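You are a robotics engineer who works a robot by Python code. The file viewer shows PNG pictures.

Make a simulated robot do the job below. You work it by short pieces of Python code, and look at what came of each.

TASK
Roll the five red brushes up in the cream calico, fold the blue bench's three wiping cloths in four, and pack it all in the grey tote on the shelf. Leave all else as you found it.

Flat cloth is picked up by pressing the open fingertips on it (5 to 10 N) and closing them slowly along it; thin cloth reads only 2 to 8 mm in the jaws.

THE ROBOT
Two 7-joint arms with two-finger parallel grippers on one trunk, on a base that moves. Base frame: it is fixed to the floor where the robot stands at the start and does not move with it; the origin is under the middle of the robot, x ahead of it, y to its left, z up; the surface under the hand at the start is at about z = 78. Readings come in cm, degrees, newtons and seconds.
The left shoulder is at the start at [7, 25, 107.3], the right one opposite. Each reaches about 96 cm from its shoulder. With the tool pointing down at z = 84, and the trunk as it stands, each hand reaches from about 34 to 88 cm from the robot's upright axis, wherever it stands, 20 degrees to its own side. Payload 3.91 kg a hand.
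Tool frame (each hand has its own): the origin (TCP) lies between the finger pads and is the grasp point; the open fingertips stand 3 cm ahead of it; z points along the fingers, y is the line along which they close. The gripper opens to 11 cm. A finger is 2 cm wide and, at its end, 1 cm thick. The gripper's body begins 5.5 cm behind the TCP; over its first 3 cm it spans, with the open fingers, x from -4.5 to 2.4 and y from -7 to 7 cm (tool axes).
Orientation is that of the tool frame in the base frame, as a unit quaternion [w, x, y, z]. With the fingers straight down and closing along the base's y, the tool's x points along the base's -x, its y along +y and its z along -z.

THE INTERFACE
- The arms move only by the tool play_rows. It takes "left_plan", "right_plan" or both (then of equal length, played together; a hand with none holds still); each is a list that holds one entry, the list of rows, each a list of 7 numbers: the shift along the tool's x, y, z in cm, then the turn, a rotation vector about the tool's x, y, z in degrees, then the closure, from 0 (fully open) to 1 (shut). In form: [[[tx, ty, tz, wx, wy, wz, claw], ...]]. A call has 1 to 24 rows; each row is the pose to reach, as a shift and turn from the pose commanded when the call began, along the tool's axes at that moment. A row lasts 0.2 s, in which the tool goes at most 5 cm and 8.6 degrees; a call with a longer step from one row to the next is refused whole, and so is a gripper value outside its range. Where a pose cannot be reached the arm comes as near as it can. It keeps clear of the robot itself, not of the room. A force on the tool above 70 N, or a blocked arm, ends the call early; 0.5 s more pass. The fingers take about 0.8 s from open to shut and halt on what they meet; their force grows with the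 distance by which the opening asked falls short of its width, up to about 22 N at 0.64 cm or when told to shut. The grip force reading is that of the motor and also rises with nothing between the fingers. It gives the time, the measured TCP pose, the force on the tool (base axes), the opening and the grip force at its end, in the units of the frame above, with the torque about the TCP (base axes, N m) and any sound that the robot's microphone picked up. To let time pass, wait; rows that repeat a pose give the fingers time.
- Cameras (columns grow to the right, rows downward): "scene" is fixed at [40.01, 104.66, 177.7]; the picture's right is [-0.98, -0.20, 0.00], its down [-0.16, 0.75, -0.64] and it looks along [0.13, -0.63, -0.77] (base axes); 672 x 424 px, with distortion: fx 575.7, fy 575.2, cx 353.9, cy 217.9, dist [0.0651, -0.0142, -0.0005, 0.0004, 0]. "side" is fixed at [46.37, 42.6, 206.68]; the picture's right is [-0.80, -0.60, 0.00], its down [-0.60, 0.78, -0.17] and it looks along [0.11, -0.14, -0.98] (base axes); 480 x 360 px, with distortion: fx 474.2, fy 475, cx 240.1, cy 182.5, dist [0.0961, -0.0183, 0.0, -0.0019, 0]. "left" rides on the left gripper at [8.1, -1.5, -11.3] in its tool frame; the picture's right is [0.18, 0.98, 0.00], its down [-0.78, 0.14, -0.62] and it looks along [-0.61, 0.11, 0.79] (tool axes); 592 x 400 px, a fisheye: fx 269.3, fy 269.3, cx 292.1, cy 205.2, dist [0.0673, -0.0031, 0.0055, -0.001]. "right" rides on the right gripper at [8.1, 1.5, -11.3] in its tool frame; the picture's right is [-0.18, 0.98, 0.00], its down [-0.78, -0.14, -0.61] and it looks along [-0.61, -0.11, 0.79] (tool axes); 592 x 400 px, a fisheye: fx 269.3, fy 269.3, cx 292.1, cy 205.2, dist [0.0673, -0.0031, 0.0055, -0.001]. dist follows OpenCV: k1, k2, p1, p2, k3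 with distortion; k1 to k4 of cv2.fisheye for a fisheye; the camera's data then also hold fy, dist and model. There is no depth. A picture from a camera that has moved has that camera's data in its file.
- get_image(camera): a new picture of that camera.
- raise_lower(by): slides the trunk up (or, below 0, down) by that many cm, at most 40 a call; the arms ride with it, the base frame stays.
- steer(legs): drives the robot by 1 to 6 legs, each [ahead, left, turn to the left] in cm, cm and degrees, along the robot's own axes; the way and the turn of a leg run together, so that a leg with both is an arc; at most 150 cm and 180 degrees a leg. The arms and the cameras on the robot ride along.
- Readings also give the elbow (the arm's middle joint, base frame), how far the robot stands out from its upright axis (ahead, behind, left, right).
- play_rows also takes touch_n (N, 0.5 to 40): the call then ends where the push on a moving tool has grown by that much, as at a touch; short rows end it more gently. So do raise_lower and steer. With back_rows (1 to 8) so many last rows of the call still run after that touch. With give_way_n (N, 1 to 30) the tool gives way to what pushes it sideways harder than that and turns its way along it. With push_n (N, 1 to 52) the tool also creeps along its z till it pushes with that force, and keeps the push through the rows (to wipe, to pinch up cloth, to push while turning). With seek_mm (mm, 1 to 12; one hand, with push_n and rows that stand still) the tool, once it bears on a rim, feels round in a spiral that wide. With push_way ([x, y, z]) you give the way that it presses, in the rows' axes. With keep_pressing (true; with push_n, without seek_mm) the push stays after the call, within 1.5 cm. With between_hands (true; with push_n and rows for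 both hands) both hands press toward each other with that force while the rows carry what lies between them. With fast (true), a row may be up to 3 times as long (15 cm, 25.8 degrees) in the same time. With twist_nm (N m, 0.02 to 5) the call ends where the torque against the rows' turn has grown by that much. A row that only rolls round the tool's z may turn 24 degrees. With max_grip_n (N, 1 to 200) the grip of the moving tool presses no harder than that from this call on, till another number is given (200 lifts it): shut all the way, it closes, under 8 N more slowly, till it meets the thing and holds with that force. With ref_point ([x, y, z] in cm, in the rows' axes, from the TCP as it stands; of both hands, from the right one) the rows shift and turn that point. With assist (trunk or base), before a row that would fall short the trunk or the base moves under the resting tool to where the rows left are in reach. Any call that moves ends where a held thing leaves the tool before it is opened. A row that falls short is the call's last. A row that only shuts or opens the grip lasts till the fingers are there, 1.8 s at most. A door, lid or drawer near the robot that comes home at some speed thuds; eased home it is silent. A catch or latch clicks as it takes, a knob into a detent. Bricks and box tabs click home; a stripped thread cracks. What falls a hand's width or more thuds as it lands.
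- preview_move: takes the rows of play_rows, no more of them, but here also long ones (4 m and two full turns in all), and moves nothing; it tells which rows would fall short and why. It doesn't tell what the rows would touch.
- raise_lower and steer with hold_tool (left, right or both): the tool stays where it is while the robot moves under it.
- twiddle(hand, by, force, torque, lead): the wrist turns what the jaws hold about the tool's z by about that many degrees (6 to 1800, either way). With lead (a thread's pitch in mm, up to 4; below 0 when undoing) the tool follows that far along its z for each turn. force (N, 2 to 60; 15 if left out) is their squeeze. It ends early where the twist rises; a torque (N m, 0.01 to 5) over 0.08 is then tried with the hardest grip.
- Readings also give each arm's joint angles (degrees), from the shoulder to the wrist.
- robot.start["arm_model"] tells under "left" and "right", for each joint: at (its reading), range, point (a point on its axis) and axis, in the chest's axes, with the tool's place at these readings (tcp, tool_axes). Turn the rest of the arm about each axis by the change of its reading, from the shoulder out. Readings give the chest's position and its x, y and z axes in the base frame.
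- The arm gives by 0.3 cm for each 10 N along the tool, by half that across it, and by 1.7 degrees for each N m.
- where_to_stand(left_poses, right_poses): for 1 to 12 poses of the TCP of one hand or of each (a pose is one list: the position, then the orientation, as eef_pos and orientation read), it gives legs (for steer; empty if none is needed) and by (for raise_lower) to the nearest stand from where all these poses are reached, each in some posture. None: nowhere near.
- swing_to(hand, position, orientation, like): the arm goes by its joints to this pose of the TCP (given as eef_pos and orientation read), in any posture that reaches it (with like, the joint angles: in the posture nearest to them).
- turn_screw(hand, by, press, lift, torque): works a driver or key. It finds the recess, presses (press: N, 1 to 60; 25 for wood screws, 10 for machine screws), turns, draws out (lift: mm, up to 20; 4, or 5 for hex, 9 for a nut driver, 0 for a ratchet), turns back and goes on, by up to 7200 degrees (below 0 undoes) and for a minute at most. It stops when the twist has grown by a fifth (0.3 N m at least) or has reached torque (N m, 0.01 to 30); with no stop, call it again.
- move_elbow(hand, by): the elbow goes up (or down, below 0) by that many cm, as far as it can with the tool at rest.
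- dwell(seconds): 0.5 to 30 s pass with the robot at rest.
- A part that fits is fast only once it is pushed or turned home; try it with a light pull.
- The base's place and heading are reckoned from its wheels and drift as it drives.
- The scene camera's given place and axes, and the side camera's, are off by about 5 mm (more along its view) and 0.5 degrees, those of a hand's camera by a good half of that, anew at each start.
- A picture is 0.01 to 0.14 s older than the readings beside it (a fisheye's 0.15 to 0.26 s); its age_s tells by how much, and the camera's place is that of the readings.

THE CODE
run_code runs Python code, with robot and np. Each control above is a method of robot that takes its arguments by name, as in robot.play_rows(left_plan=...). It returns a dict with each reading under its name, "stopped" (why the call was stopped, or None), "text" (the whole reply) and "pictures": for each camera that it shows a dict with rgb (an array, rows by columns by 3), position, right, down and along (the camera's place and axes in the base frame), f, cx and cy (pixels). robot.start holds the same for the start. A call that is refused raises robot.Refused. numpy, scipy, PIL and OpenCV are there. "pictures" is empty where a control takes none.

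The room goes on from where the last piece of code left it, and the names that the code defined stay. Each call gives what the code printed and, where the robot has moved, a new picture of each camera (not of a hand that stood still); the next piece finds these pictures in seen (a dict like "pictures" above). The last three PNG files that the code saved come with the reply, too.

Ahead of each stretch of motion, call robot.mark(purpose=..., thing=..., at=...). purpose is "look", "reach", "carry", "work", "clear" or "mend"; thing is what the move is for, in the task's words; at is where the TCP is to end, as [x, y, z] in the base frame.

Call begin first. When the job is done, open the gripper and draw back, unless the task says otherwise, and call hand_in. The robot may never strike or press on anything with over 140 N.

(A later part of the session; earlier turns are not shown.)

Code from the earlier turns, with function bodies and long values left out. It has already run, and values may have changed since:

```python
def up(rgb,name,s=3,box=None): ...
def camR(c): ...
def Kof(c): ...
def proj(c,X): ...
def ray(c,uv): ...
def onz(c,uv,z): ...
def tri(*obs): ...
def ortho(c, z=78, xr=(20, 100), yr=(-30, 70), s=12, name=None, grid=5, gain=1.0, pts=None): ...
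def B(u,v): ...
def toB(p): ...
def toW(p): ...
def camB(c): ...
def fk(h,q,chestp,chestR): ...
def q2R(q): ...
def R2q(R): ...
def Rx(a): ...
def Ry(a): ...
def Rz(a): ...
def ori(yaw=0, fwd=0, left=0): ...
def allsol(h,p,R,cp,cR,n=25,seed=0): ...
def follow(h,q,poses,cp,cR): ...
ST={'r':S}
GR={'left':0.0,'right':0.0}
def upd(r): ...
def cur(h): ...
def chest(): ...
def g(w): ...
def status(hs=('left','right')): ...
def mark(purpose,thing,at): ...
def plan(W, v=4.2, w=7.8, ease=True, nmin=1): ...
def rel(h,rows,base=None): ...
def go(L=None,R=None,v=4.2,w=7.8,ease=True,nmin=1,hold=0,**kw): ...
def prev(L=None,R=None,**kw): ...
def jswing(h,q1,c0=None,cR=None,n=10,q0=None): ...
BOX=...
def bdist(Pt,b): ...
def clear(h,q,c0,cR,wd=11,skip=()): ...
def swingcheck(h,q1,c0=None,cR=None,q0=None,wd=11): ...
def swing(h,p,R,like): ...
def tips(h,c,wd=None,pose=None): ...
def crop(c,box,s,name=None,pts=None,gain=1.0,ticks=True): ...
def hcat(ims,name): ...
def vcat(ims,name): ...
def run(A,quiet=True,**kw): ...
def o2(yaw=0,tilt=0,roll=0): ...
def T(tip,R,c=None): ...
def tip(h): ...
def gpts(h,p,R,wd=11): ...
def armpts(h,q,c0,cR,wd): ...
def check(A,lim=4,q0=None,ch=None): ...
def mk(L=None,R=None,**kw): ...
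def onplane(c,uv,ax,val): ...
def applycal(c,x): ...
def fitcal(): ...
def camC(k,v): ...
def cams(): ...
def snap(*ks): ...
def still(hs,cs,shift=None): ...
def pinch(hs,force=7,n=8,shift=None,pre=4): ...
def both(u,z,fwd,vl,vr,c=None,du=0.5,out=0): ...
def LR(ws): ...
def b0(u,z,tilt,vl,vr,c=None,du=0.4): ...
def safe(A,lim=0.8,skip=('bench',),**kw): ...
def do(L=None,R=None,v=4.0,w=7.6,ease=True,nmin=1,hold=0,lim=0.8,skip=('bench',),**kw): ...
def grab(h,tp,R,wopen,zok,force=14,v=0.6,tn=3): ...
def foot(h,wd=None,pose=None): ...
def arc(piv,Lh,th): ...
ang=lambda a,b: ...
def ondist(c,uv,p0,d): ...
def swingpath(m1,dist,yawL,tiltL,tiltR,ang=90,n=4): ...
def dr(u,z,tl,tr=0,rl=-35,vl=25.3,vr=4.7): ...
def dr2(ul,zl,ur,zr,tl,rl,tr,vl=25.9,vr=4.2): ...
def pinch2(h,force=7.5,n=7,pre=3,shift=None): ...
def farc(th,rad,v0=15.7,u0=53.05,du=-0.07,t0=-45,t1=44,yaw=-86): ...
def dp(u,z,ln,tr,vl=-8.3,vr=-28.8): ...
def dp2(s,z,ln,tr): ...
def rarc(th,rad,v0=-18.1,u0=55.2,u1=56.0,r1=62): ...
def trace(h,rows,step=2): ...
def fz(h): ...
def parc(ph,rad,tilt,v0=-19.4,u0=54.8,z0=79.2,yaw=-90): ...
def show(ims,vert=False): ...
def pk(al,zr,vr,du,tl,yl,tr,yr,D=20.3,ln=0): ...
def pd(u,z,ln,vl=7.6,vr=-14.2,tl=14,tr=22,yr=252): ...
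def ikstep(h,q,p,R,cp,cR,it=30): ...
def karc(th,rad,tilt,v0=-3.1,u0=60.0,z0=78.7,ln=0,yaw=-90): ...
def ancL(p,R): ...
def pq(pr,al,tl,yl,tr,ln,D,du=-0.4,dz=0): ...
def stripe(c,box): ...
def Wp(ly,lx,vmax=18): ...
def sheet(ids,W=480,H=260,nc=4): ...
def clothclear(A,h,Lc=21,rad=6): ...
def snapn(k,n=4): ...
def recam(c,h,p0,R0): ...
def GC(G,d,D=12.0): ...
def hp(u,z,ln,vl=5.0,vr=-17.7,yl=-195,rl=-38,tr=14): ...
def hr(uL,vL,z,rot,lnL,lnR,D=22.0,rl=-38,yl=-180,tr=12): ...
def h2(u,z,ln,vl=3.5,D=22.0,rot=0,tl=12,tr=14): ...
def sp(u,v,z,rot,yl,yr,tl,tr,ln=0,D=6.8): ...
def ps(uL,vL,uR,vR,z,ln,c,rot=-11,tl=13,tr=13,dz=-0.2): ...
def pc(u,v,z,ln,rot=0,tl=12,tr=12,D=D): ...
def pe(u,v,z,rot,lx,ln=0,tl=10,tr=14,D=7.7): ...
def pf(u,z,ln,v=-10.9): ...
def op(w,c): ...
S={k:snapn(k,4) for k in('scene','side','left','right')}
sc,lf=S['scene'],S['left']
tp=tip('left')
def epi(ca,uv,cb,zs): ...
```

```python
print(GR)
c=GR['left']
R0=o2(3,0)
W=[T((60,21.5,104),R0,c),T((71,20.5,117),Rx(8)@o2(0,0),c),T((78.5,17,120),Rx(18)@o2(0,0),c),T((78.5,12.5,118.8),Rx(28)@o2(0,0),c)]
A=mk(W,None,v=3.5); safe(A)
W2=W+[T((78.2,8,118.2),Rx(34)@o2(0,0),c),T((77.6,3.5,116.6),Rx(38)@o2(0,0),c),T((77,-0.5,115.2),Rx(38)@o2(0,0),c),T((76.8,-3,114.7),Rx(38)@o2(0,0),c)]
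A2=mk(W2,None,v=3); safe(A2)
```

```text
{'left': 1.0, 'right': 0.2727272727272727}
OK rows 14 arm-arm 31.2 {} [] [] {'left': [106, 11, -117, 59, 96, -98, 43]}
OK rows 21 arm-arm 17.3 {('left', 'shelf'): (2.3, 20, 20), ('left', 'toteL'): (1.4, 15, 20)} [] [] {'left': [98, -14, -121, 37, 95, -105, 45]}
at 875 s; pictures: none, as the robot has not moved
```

```python
mark('carry','green wiping cloth, folded, into the grey tote',(76.8,-4.8,117))
r=do(W2[:6],None,v=[3.6,3.6,3.0,2.0,1.6,1.6])
status(['left'])
S={k:snapn(k,4) for k in('scene','side','left')}
show([crop(S['scene'],(160,0,360,200),4,None,None,1.4),crop(S['left'],(150,0,450,240),3.3,None,None,1.1)])
```

```text
OK rows 21 arm-arm 22.0 {('left', 'toteL'): (1.2, 16, 20)} [] [] {'left': [102, -5, -121, 48, 95, -104, 45]}
left p [ 77.69   1.74 118.99] z [-0.    0.61 -0.79] x [-1. -0.  0.] w 0.73 gf 17.5 F [-0.3 -0.4  0.3] q [ 102   -4 -119   49   94 -104   46] elb [ 51.  15. 142.]
t 880.5 stopped None chest [  5.3  -5.4 134.4]
p150.png
at 881 s; pictures: scene, left, side, p150.png
```

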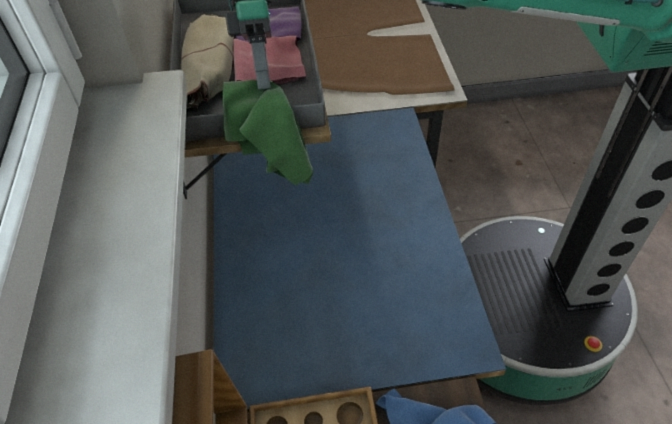

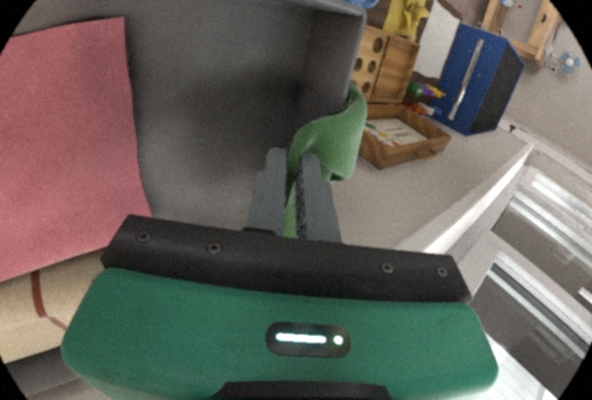

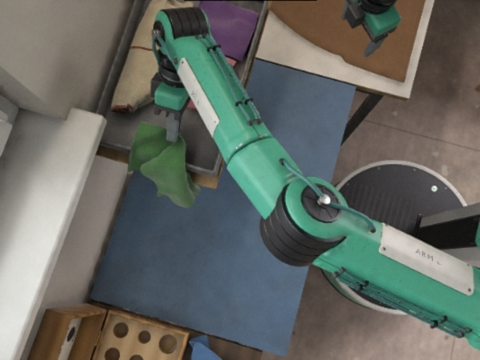

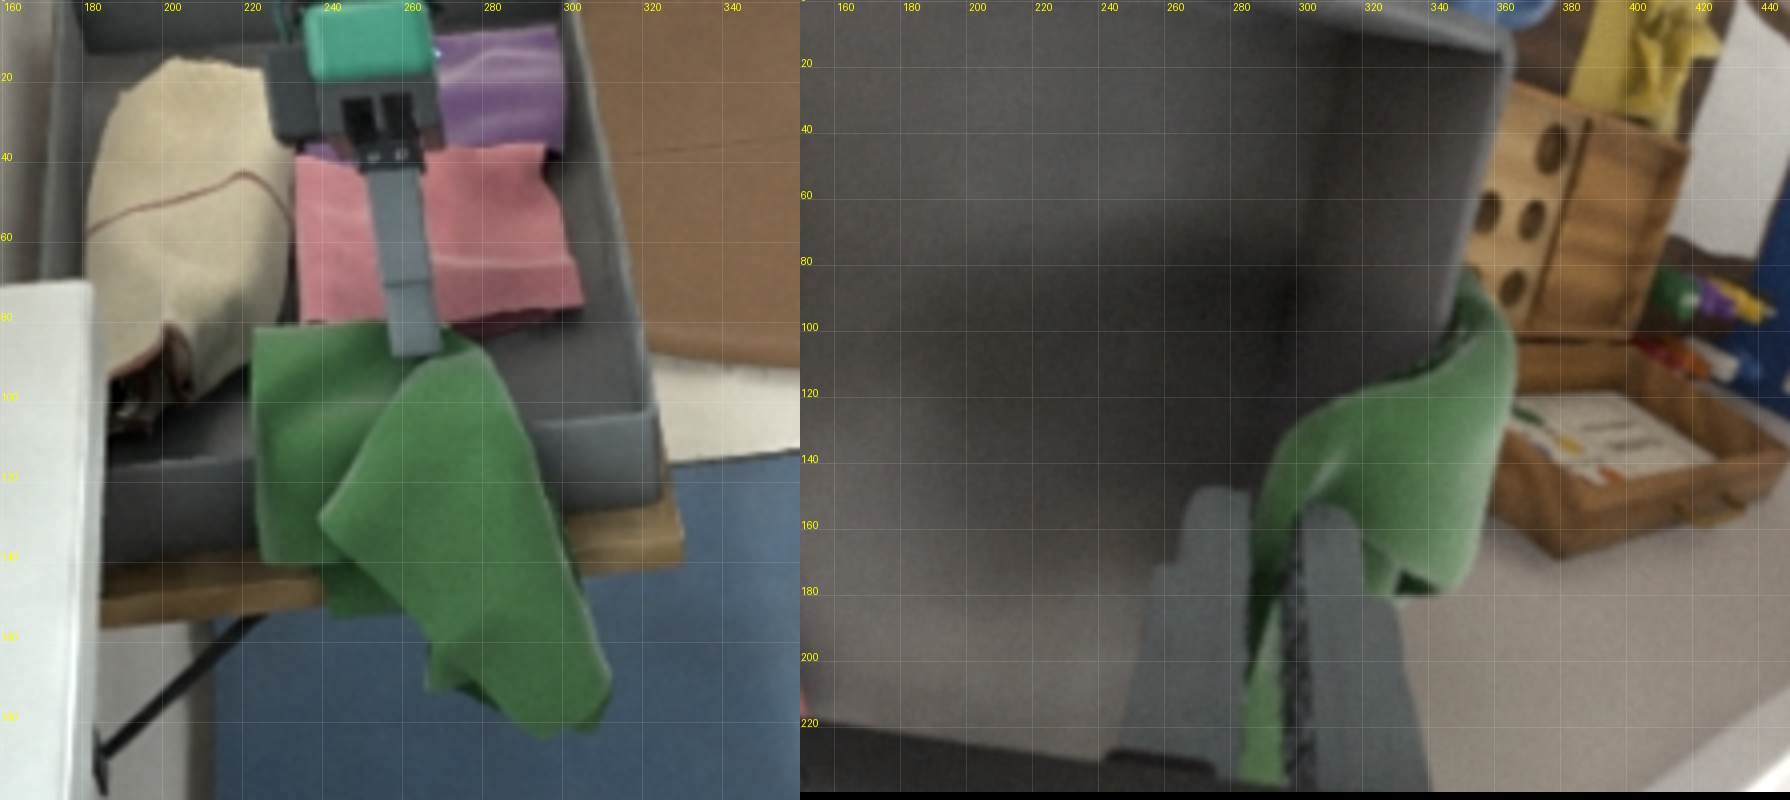

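```python
S={k:snapn(k,10) for k in('scene','side','left')}
show([crop(S['scene'],(205,65,330,195),7,None,None,1.7),crop(S['side'],(115,105,215,220),8,None,None,1.7)])
print(tip('left'))
```

```text
p151.png
[ 77.68   3.58 116.62]
at 881 s; pictures: p151.png
```

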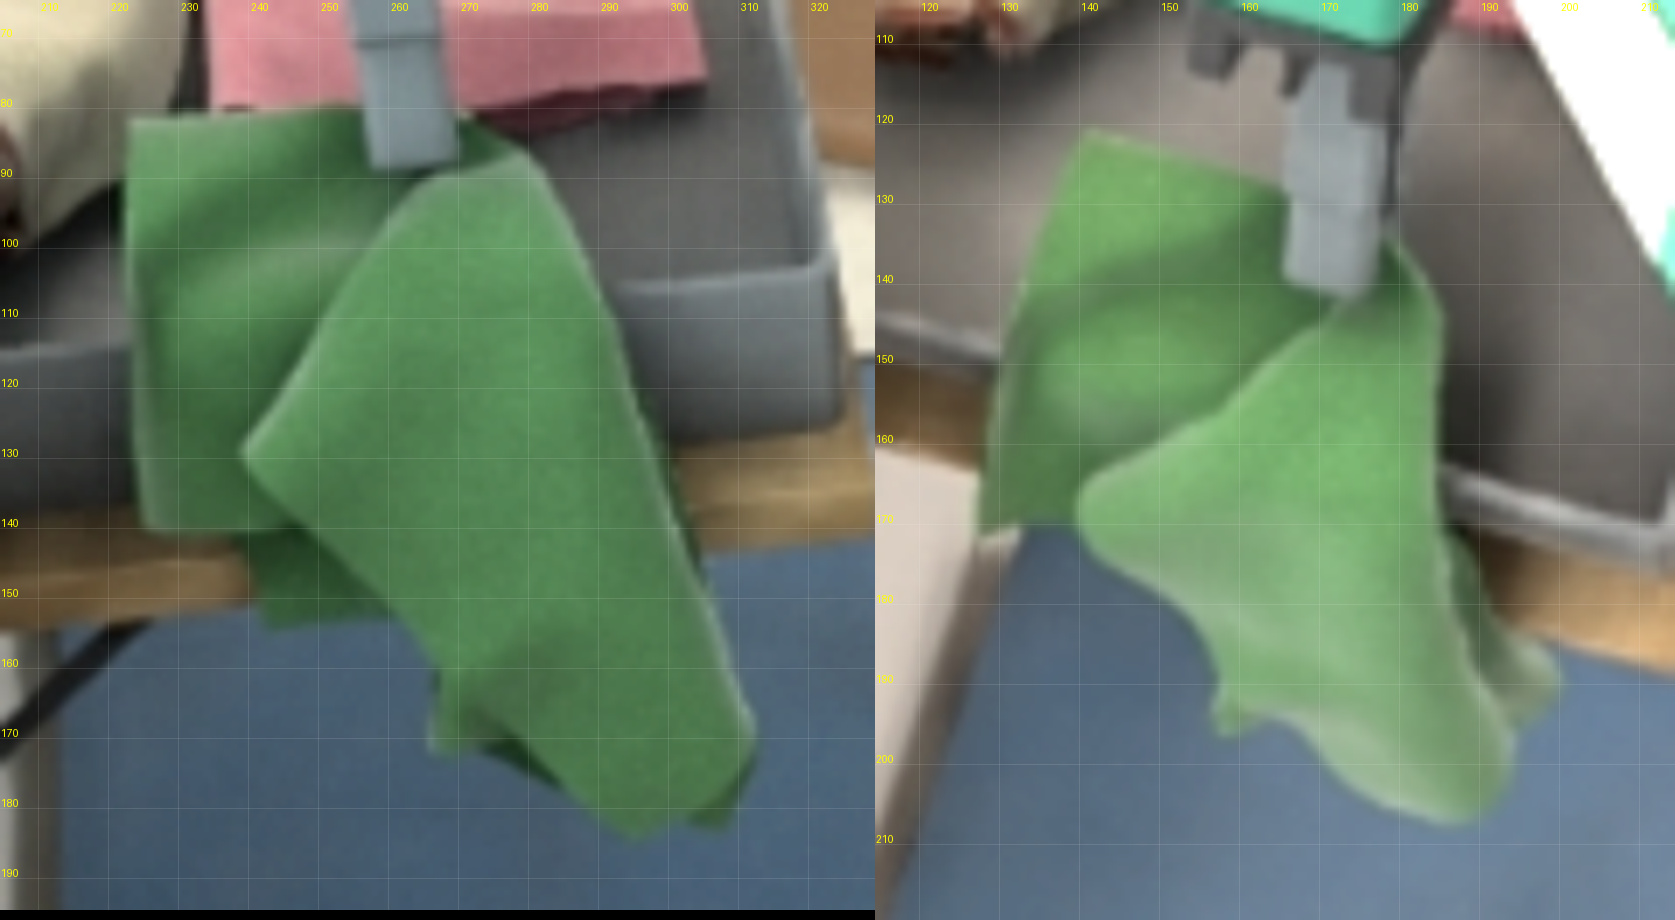

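```python
sc,sd,lf=S['scene'],S['side'],S['left']
tp=tip('left')+np.array([0.7,-0.3,0.2])
for a,b in [((223,82),(141,121)),((239,129),(140,168)),((225,140),(128,171)),((266,172),(157,196)),((295,184),(186,207)),((308,183),(200,190)),((312,170),(194,198)),((280,87),(185,144)),((263,88),(171,141))]:
    P,e=tri((sc,a),(sd,b)); print(a,b,P,e,'dist',round(float(np.linalg.norm(P-tp)),1),'left',proj(lf,P+[-0.7,0.3,-0.2]).round())
show([ortho(sc,114,(62,92),(-8,24),25,None,2,1.6),ortho(sd,114,(62,92),(-8,24),25,None,2,1.6)])
```

```text
(223, 82) (141, 121) [ 84.38   3.04 118.51] [0.1, 0.1] dist 6.2 left [288. 254.]
(239, 129) (140, 168) [ 82.41  11.31 115.18] [0.11, 0.11] dist 9.1 left [341. 181.]
(225, 140) (128, 171) [ 84.79  12.42 114.09] [0.05, 0.05] dist 11.5 left [334. 193.]
(266, 172) (157, 196) [ 78.96  14.92 108.39] [0.0, 0.0] dist 14.4 left [327. 115.]
(295, 184) (186, 207) [ 73.72  14.9  104.55] [0.71, 0.71] dist 17.5 left [314.  59.]
(308, 183) (200, 190) [71.99  9.89 99.42] [0.1, 0.1] dist 19.7 left [253.  32.]
(312, 170) (194, 198) [ 71.51  12.83 105.75] [0.32, 0.32] dist 16.2 left [311.  39.]
(280, 87) (185, 144) [ 75.12   4.66 117.7 ] [0.11, 0.11] dist 3.6 left [330. 122.]
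(263, 88) (171, 141) [ 77.86   4.95 118.01] [0.05, 0.05] dist 2.1 left [326. 166.]
p152.png
at 881 s; pictures: p152.png
```

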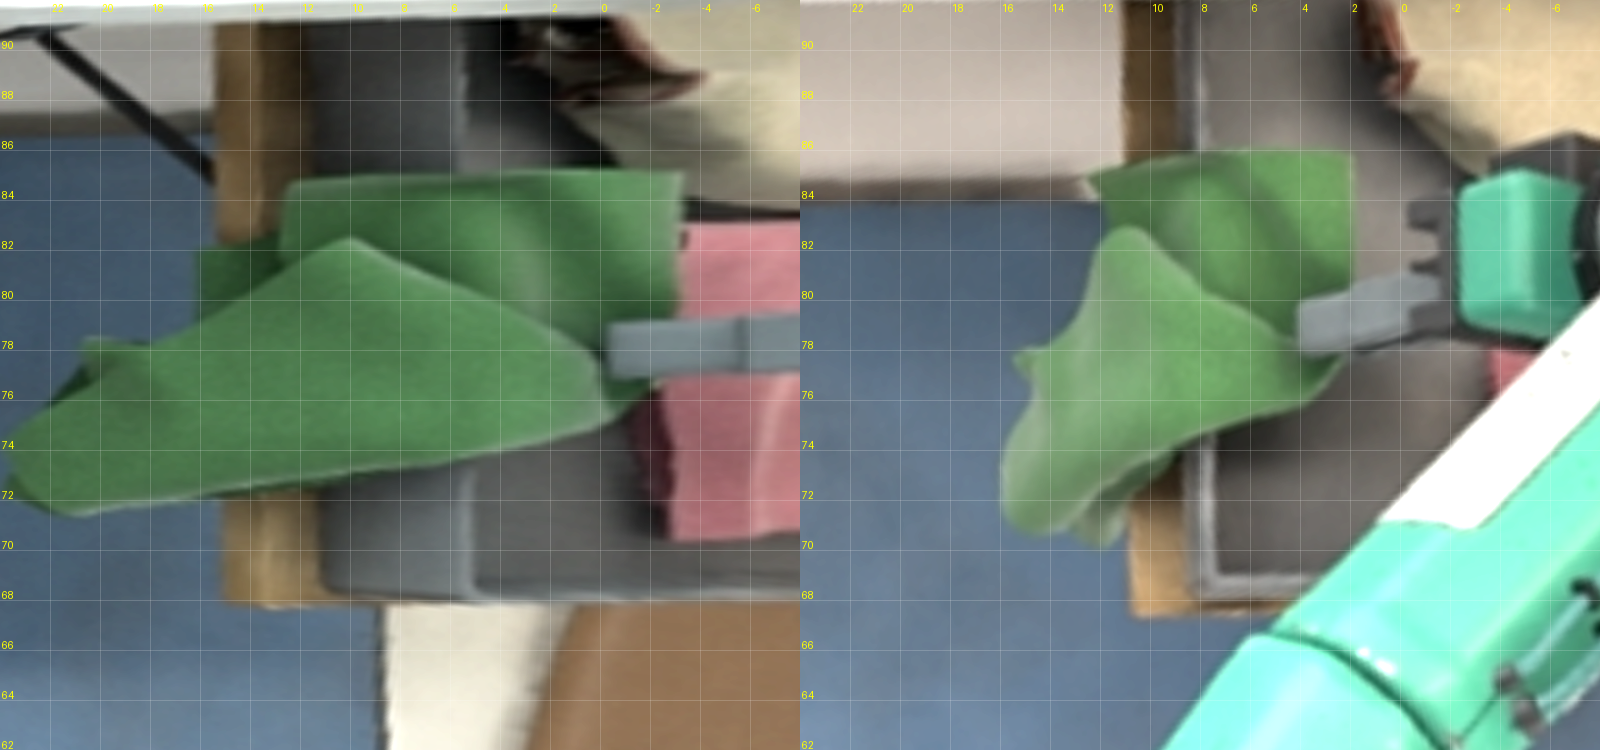

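```python
mark('mend','green wiping cloth, back to the bench to refold',(57,22,108))
c=GR['left']
W=[T((77,9,121),Rx(25)@o2(0,0),c),T((73,18,122),Rx(10)@o2(0,0),c),T((63,22,114),o2(0,0),c),T((57,22,105),o2(0,0),c)]
r=do(W,None,v=[2.5,3.2,3.2,3.0])
robot.dwell(seconds=0.8)
status(['left'])
S={k:snapn(k,8) for k in('scene','side','left','right')}
print(proj(S['scene'],tip('left')))
show([crop(S['scene'],(340,170,470,320),6,None,None,1.6),crop(S['left'],(190,10,400,240),3.9,None,None,1.1)])
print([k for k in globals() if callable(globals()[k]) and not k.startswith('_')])
```

```text
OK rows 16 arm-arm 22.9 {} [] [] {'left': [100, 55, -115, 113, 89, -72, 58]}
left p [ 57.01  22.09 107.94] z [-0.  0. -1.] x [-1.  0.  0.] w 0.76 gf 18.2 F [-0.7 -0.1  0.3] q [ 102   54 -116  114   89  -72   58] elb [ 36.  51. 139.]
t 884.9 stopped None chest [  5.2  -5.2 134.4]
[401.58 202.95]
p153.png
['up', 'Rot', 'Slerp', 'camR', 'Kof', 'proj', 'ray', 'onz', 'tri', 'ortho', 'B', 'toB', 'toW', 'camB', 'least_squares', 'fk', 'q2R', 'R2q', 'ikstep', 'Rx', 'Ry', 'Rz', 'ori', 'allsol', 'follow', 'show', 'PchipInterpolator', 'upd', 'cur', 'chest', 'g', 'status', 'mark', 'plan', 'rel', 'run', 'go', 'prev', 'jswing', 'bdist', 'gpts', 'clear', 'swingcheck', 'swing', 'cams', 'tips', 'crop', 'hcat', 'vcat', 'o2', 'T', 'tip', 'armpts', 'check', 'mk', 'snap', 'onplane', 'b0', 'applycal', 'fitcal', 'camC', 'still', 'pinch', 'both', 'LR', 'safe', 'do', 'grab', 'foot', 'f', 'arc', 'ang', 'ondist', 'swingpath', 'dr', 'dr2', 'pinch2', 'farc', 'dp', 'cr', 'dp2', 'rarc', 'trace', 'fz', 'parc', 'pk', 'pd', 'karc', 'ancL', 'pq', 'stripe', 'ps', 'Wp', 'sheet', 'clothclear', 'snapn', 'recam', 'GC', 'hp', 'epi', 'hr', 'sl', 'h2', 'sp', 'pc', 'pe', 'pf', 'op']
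at 886 s; pictures: scene, left, side, p153.png
```

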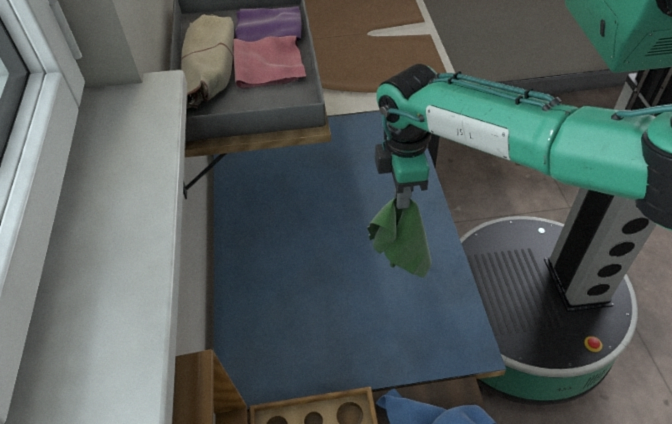

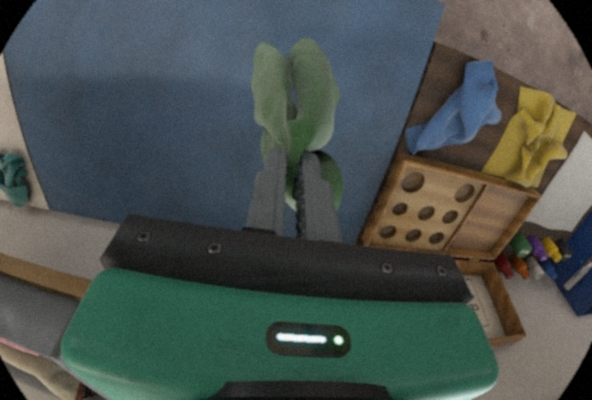

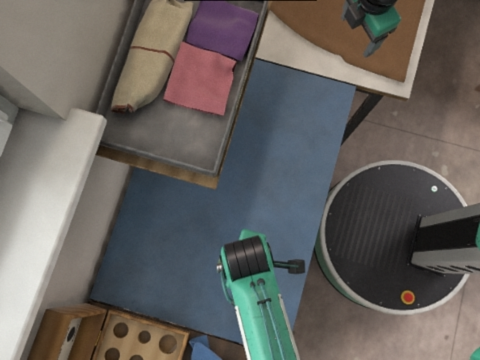

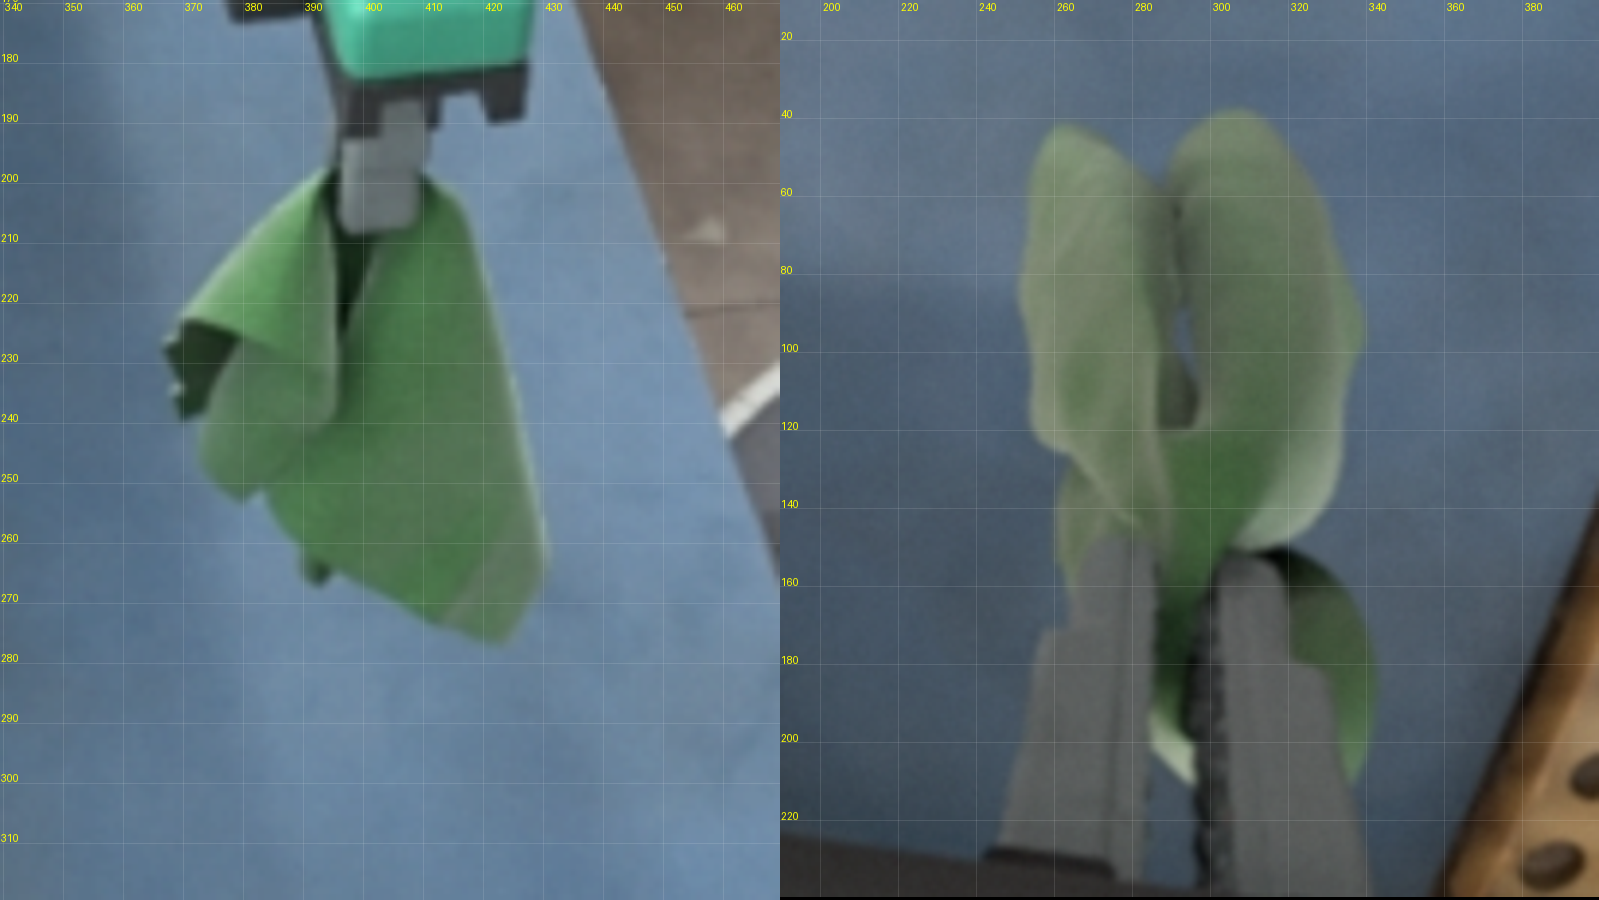

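```python
S={k:snapn(k,14) for k in('scene','left')}
sc,lf=S['scene'],S['left']; tp=tip('left')
show([crop(S['scene'],(355,190,445,290),9,None,None,1.9),crop(S['left'],(235,25,355,225),4.5,None,None,1.5)])
for uv in [(423,277),(430,263),(412,273),(392,267),(383,252),(380,253),(370,239)]:
    print('scene',uv)
    for o in epi(sc,uv,lf,[96,93,90,87,84]): print('   ',o)
```

```text
p154.png
scene (423, 277)
    (96, [54.6, 31.4, 96.0], [396.0, 114.0], 13.1)
    (93, [54.0, 29.4, 93.0], [370.0, 94.0], 14.3)
    (90, [53.3, 27.5, 90.0], [347.0, 77.0], 16.3)
    (87, [52.6, 25.5, 87.0], [327.0, 62.0], 18.8)
    (84, [51.9, 23.5, 84.0], [310.0, 50.0], 21.6)
scene (430, 263)
    (96, [52.8, 28.7, 96.0], [375.0, 88.0], 11.9)
    (93, [52.1, 26.7, 93.0], [348.0, 69.0], 13.7)
    (90, [51.3, 24.6, 90.0], [325.0, 53.0], 16.2)
    (87, [50.6, 22.5, 87.0], [305.0, 40.0], 19.1)
    (84, [49.8, 20.5, 84.0], [288.0, 29.0], 22.2)
scene (412, 273)
    (96, [56.3, 30.3, 96.0], [380.0, 128.0], 12.2)
    (93, [55.7, 28.3, 93.0], [355.0, 108.0], 13.5)
    (90, [55.1, 26.3, 90.0], [333.0, 90.0], 15.6)
    (87, [54.4, 24.3, 87.0], [314.0, 76.0], 18.3)
    (84, [53.8, 22.3, 84.0], [297.0, 64.0], 21.2)
scene (392, 267)
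    (96, [59.5, 28.6, 96.0], [353.0, 154.0], 11.3)
    (93, [59.0, 26.5, 93.0], [330.0, 133.0], 12.9)
    (90, [58.4, 24.5, 90.0], [310.0, 116.0], 15.2)
    (87, [57.9, 22.4, 87.0], [292.0, 101.0], 18.0)
    (84, [57.4, 20.3, 84.0], [277.0, 88.0], 21.0)
scene (383, 252)
    (96, [60.4, 25.2, 96.0], [317.0, 157.0], 10.1)
    (93, [60.0, 23.0, 93.0], [295.0, 137.0], 12.3)
    (90, [59.5, 20.8, 90.0], [276.0, 119.0], 15.2)
    (87, [59.0, 18.6, 87.0], [260.0, 105.0], 18.4)
    (84, [58.6, 16.4, 84.0], [246.0, 92.0], 21.7)
scene (380, 253)
    (96, [61.0, 25.4, 96.0], [317.0, 162.0], 10.3)
    (93, [60.6, 23.2, 93.0], [295.0, 142.0], 12.5)
    (90, [60.1, 21.0, 90.0], [277.0, 124.0], 15.3)
    (87, [59.7, 18.8, 87.0], [261.0, 110.0], 18.4)
    (84, [59.2, 16.6, 84.0], [247.0, 97.0], 21.8)
scene (370, 239)
    (96, [62.3, 22.0, 96.0], [281.0, 168.0], 10.4)
    (93, [61.8, 19.7, 93.0], [261.0, 148.0], 13.1)
    (90, [61.4, 17.4, 90.0], [245.0, 131.0], 16.3)
    (87, [61.0, 15.1, 87.0], [230.0, 116.0], 19.7)
    (84, [60.6, 12.8, 84.0], [218.0, 104.0], 23.2)
at 886 s; pictures: p154.png
```

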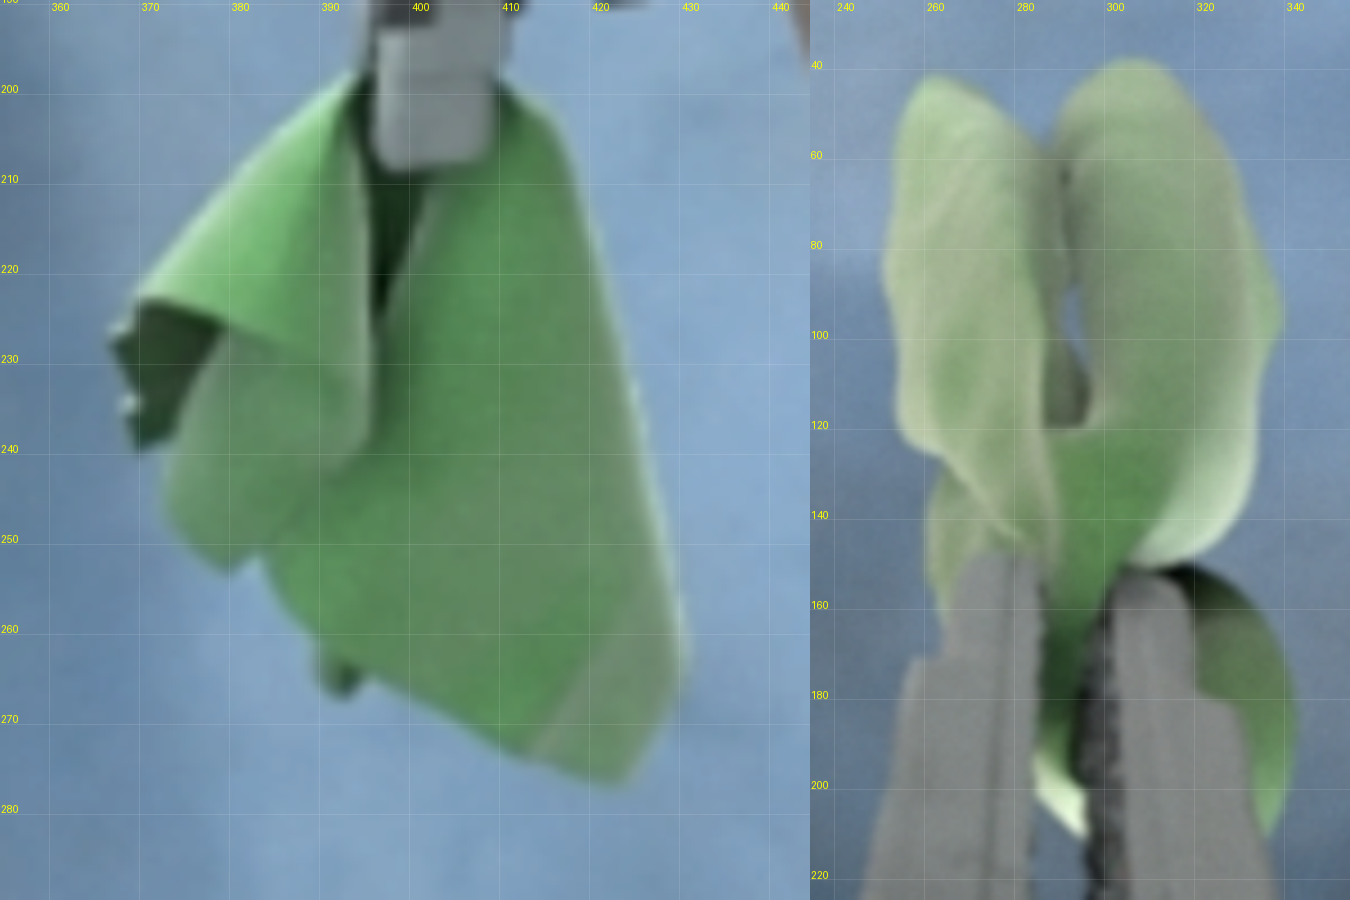

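```python
mark('mend','green wiping cloth, trail it out on the bench',(56,-1,82.5))
c=GR['left']
W=[T((56.5,24,99),o2(0,0),c),T((56,19,93),Rx(5)@o2(0,0),c),T((56,11,86),Rx(14)@o2(0,0),c),T((56,4,81.5),Rx(22)@o2(0,0),c),T((56,-1,80),Rx(25)@o2(0,0),c)]
r=do(W,None,v=[2.5,2.6,2.6,2.4,2.0])
status(['left'])
S={k:snapn(k,8) for k in('scene','side','left','right')}
show([ortho(S['scene'],78.6,(42,72),(-6,28),25,None,2,1.7),ortho(S['side'],78.6,(42,72),(-6,28),25,None,2,1.5)])
```

```text
OK rows 18 arm-arm 17.4 {} [] [] {'left': [73, 2, -123, 75, 76, -79, 83]}
left p [56.25 -2.24 82.76] z [ 0.    0.42 -0.91] x [-1. -0. -0.] w 0.76 gf 17.9 F [-0.2 -0.2  0.8] q [  73    2 -122   76   76  -79   84] elb [ 50.  19. 122.]
t 890.8 stopped None chest [  5.2  -5.4 134.5]
p155.png
at 891 s; pictures: scene, left, side, p155.png
```

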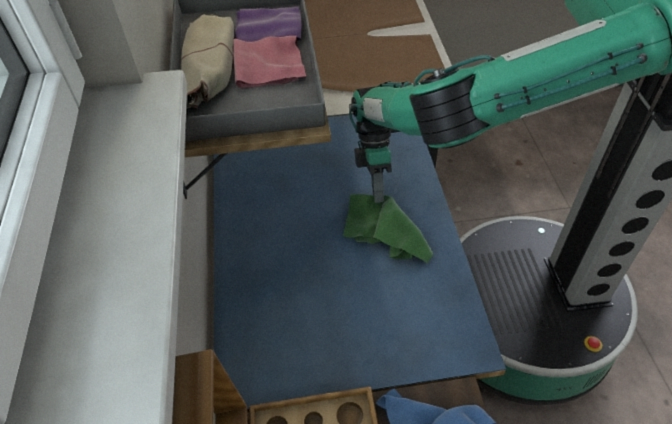

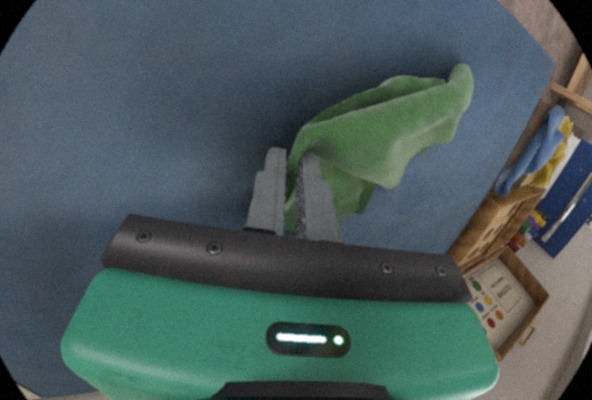

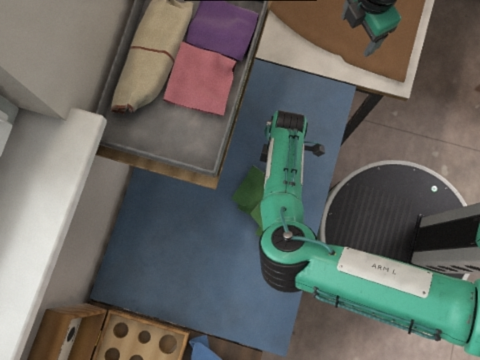

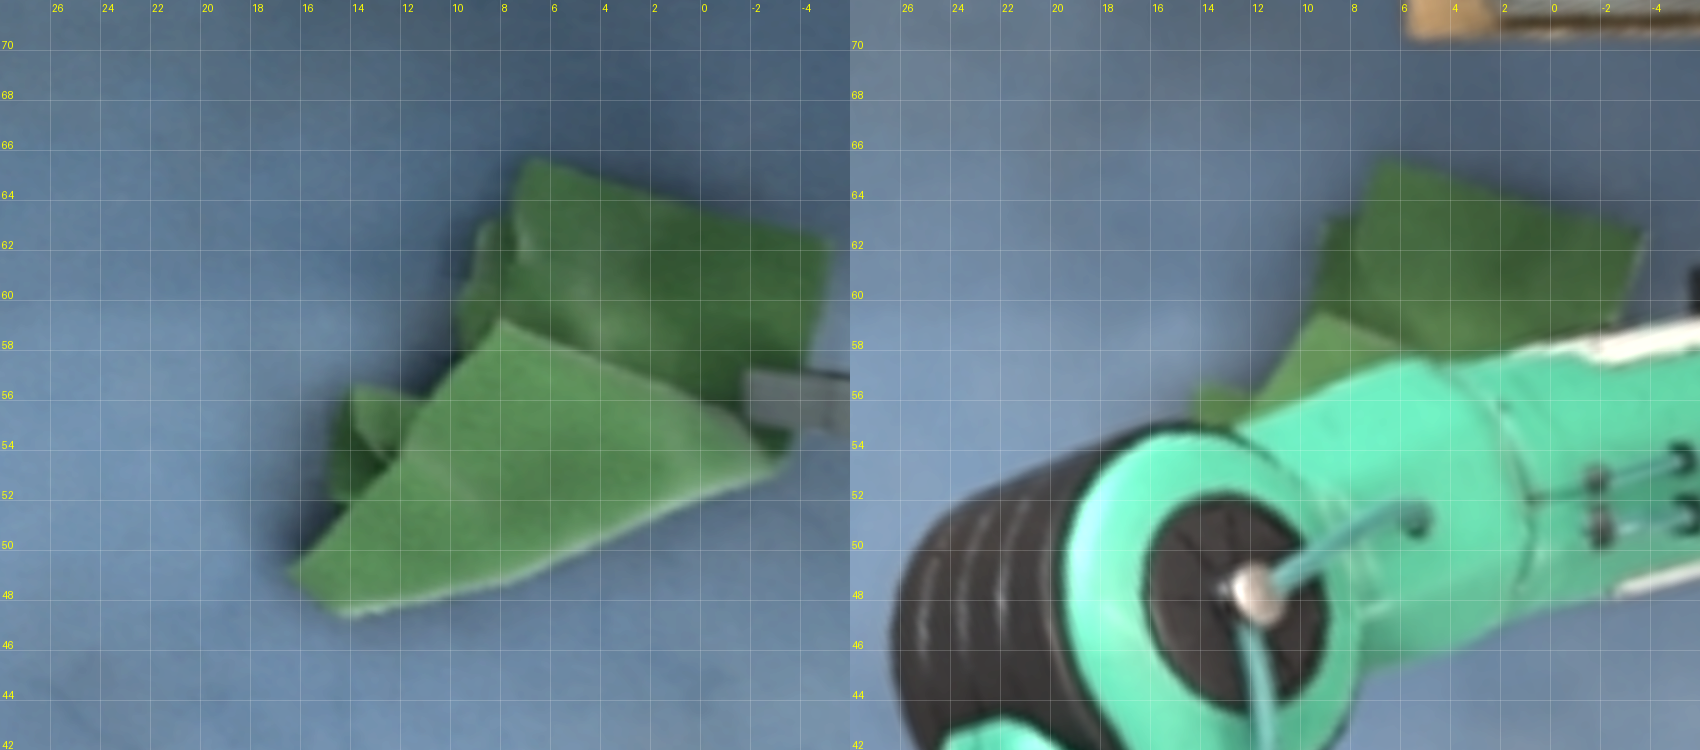

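```python
S={k:snapn(k,16) for k in('scene','left')}
show([crop(S['scene'],(335,185,445,272),8.5,None,None,2.0),crop(S['left'],(275,50,490,240),3.9,None,None,1.5)])
```

```text
p156.png
at 891 s; pictures: p156.png
```

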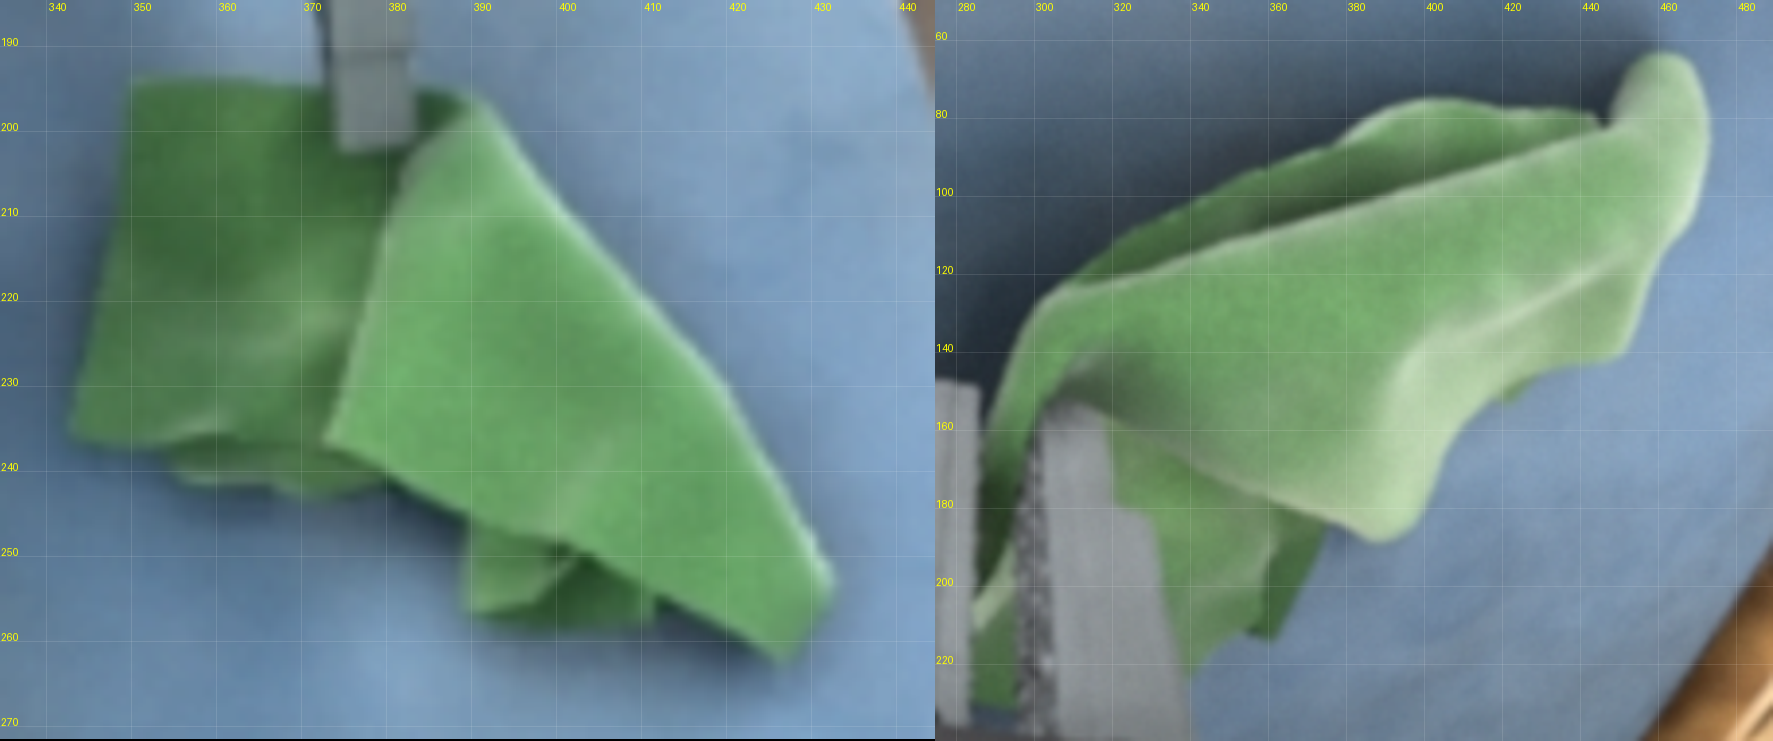

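```python
S['side']=snapn('side',8)
P3,e=tri((S['scene'],(342.3,236)),(S['side'],proj(S['side'],np.array([65.6,6.8,78.6])))); print(P3,e)
def onehand(h,W,**kw):
    return mk(W if h=='left' else None,W if h=='right' else None,**kw)
Ls=[T((56,-1.3,80.6),Rx(25)@o2(0,0),g(2.6)),T((56,-2,86),Rx(20)@o2(-5,0),g(3.2)),T((56,8,93),o2(-30,0),g(3.4)),T((58,22,95),o2(-60,10),g(3.4)),T((59,27,93),o2(-80,20),g(3.4)),T((59,27,93),o2(-80,20),g(3.4))]
for tl in(-25,-15,15,25):
    Rs=[(None,None,None),T((49,-28,114),o2(40,0),g(7.5)),T((50,-24,110),o2(18,0),g(6)),T((54,-13,100),o2(-20,tl*0.5),g(4.5)),T((60,-2,90),o2(-55,tl),g(3.4)),T((64.2,5.2,84),o2(-74,tl),g(3.0)),T((64.2,5.2,79),o2(-74,tl),g(3.0))]
    A=mk(Ls,Rs,v=4); print(tl); safe(A)
```

```text
[65.68  6.76 78.42] [0.07, 0.07]
-25
NOT OK rows 22 arm-arm 12.8 {('right', 'shelf'): (-4.4, 17, 30), ('right', 'toteF'): (-2.6, 16, 30)} [] [] {'left': [86, 62, -118, 100, 100, -46, -50], 'right': [51, 2, -78, 53, 76, -62, 116]}
-15
NOT OK rows 21 arm-arm 12.7 {('right', 'shelf'): (-3.6, 17, 30), ('right', 'toteF'): (-1.4, 16, 30)} [] [] {'left': [86, 62, -118, 100, 100, -45, -50], 'right': [53, -1, -80, 53, 67, -67, 124]}
15
NOT OK rows 21 arm-arm 6.6 {('right', 'shelf'): (0.0, 18, 30), ('right', 'toteF'): (2.5, 17, 30), ('right', 'toteL'): (2.5, 17, 30)} [] [] {'left': [86, 62, -118, 100, 100, -45, -50], 'right': [54, -15, -86, 39, 46, -83, 135]}
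25
OK rows 22 arm-arm 4.9 {('right', 'shelf'): (2.5, 18, 30)} [] [] {'left': [86, 62, -118, 100, 100, -45, -50], 'right': [54, -23, -90, 27, 42, -85, 134]}
at 891 s; pictures: none, as the robot has not moved
```

```python
def testpose(h,W,lim=0.8):
    A=onehand(h,W,v=4); c0,cR=chest(); q=np.array(ST['r'][h+'_joint angles'],float); m=99; em=0
    for p,R,c in A[h]:
        q,e,_=ikstep(h,q,p,R,c0,cR); G,r=armpts(h,q,c0,cR,11*(1-c)); em=max(em,e)
        m=min(m,min((bdist(G,BOX[k])-r).min() for k in('shelf','toteF','toteL','white')))
    return round(float(m),1),round(float(em),2),q.round().astype(int).tolist()
for (u,v) in [(61,-6),(59.5,-7.5),(58,-10)]:
    for yaw,tl in[(-62,0),(-62,12),(-70,10),(-45,10)]:
        print((u,v),yaw,tl,'R',testpose('right',[T((52,-18,104),o2(0,0),g(4)),T((u-1,v-2,88),o2(yaw,tl),g(3)),T((u,v,78.5),o2(yaw,tl),g(3))]),
              'L',testpose('left',[T((54,5,92),o2(-30,0),g(4)),T((u-2,v+5,88),o2(yaw,tl),g(3)),T((u-2,v+2,78.5),o2(yaw,tl),g(3))]))
print(testpose('left',[T((50,-6.5,80),Rx(25)@o2(0,0),1),T((48.5,-15,80),Rx(25)@o2(0,0),1)]))
```

```text
(61, -6) -62 0 R (1.1, 0.0, [52, 12, -85, 72, 55, -77, 124]) L (2.2, 0.0, [73, 10, -120, 77, 79, -55, 14])
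(61, -6) -62 12 R (3.3, 0.0, [53, 8, -89, 71, 46, -83, 131]) L (4.3, 0.0, [73, 16, -120, 84, 69, -43, 19])
(61, -6) -70 10 R (2.5, 0.0, [53, 8, -87, 70, 48, -83, 137]) L (3.5, 0.0, [73, 15, -120, 82, 73, -44, 8])
(61, -6) -45 10 R (3.8, 0.0, [54, 10, -90, 74, 47, -79, 116]) L (4.9, 0.0, [72, 15, -120, 84, 65, -47, 39])
(59.5, -7.5) -62 0 R (2.6, 0.0, [51, 15, -85, 76, 54, -77, 126]) L (3.7, 0.0, [73, 9, -120, 79, 77, -55, 17])
(59.5, -7.5) -62 12 R (4.8, 0.0, [52, 11, -89, 76, 46, -84, 133]) L (5.8, 0.0, [72, 15, -120, 86, 67, -44, 23])
(59.5, -7.5) -70 10 R (4.0, 0.0, [52, 11, -87, 75, 47, -84, 138]) L (5.0, 0.0, [73, 14, -121, 84, 71, -45, 12])
(59.5, -7.5) -45 10 R (5.3, 0.0, [53, 13, -91, 78, 46, -80, 117]) L (6.4, 0.0, [72, 14, -120, 86, 64, -48, 43])
(58, -10) -62 0 R (4.1, 0.0, [50, 19, -85, 81, 54, -77, 127]) L (5.2, 0.0, [73, 6, -120, 79, 77, -56, 20])
(58, -10) -62 12 R (6.3, 0.0, [51, 15, -89, 81, 45, -84, 134]) L (6.9, 0.0, [72, 12, -121, 86, 65, -45, 27])
(58, -10) -70 10 R (5.5, 0.0, [51, 15, -87, 80, 47, -84, 140]) L (6.5, 0.0, [72, 11, -121, 84, 70, -46, 15])
(58, -10) -45 10 R (6.8, 0.0, [52, 17, -91, 83, 45, -80, 118]) L (7.0, 0.0, [71, 11, -120, 86, 62, -49, 46])
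(9.3, 0.0, [67, -15, -120, 66, 77, -85, 90])
at 891 s; pictures: none, as the robot has not moved
```

```python
mark('mend','green wiping cloth, draw its corners into reach',(51,-12,82.5))
r=do([T((52.5,-5.5,79.8),Rx(25)@o2(0,0),1),T((51.2,-11,79.6),Rx(25)@o2(0,0),1)],None,v=2.2)
mark('mend','green wiping cloth, go for two neighbouring corners',(57,-11,95))
Ls=[T((51.2,-11.2,79.9),Rx(25)@o2(0,0),g(2.8)),T((51.2,-12.5,85),Rx(22)@o2(-3,0),g(3.2)),T((52,-3,92),o2(-28,0),g(3.4)),T((54,10,94),o2(-52,8),g(3.4)),T((56,17,92),o2(-68,14),g(3.4)),T((56,17,92),o2(-68,14),g(3.4))]
Rs=[(None,None,None),(None,None,None),T((49.5,-27,112),o2(30,0),g(7)),T((52,-22,104),o2(-2,0),g(5)),T((55,-15,96),o2(-35,3),g(3.6)),T((57,-10,91),o2(-55,5),g(3.2))]
r=do(Ls,Rs,v=4)
status(['left','right'])
S={k:snapn(k,6) for k in('scene','side','left','right')}
show([ortho(S['scene'],78.6,(40,70),(-18,12),25,None,2,1.7),ortho(S['right'],78.8,(40,70),(-18,12),25,None,2,1.3)])
```

```text
OK rows 7 arm-arm 11.3 {} [] [] {'left': [69, -10, -121, 69, 77, -83, 88]}
OK rows 19 arm-arm 4.2 {} [] [] {'left': [88, 51, -122, 111, 77, -45, -5], 'right': [59, 21, -84, 97, 57, -92, 129]}
left p [55.54 17.75 94.86] z [ 0.09 -0.23 -0.97] x [-0.37  0.9  -0.24] w 3.25 gf 0.1 F [ 0.2 -0.2  0.7] q [  88   51 -122  112   76  -45   -3] elb [ 38.  50. 133.]
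right p [57.07 -9.76 94.06] z [ 0.05 -0.07 -1.  ] x [-0.57  0.82 -0.09] w 3.3 gf 0.1 F [-0.1  0.   0.6] q [ 59  22 -83  98  56 -92 130] elb [ 44. -44. 115.]
t 897.5 stopped None chest [  5.2  -5.1 134.5]
p157.png
at 898 s; pictures: scene, right, left, side, p157.png
```

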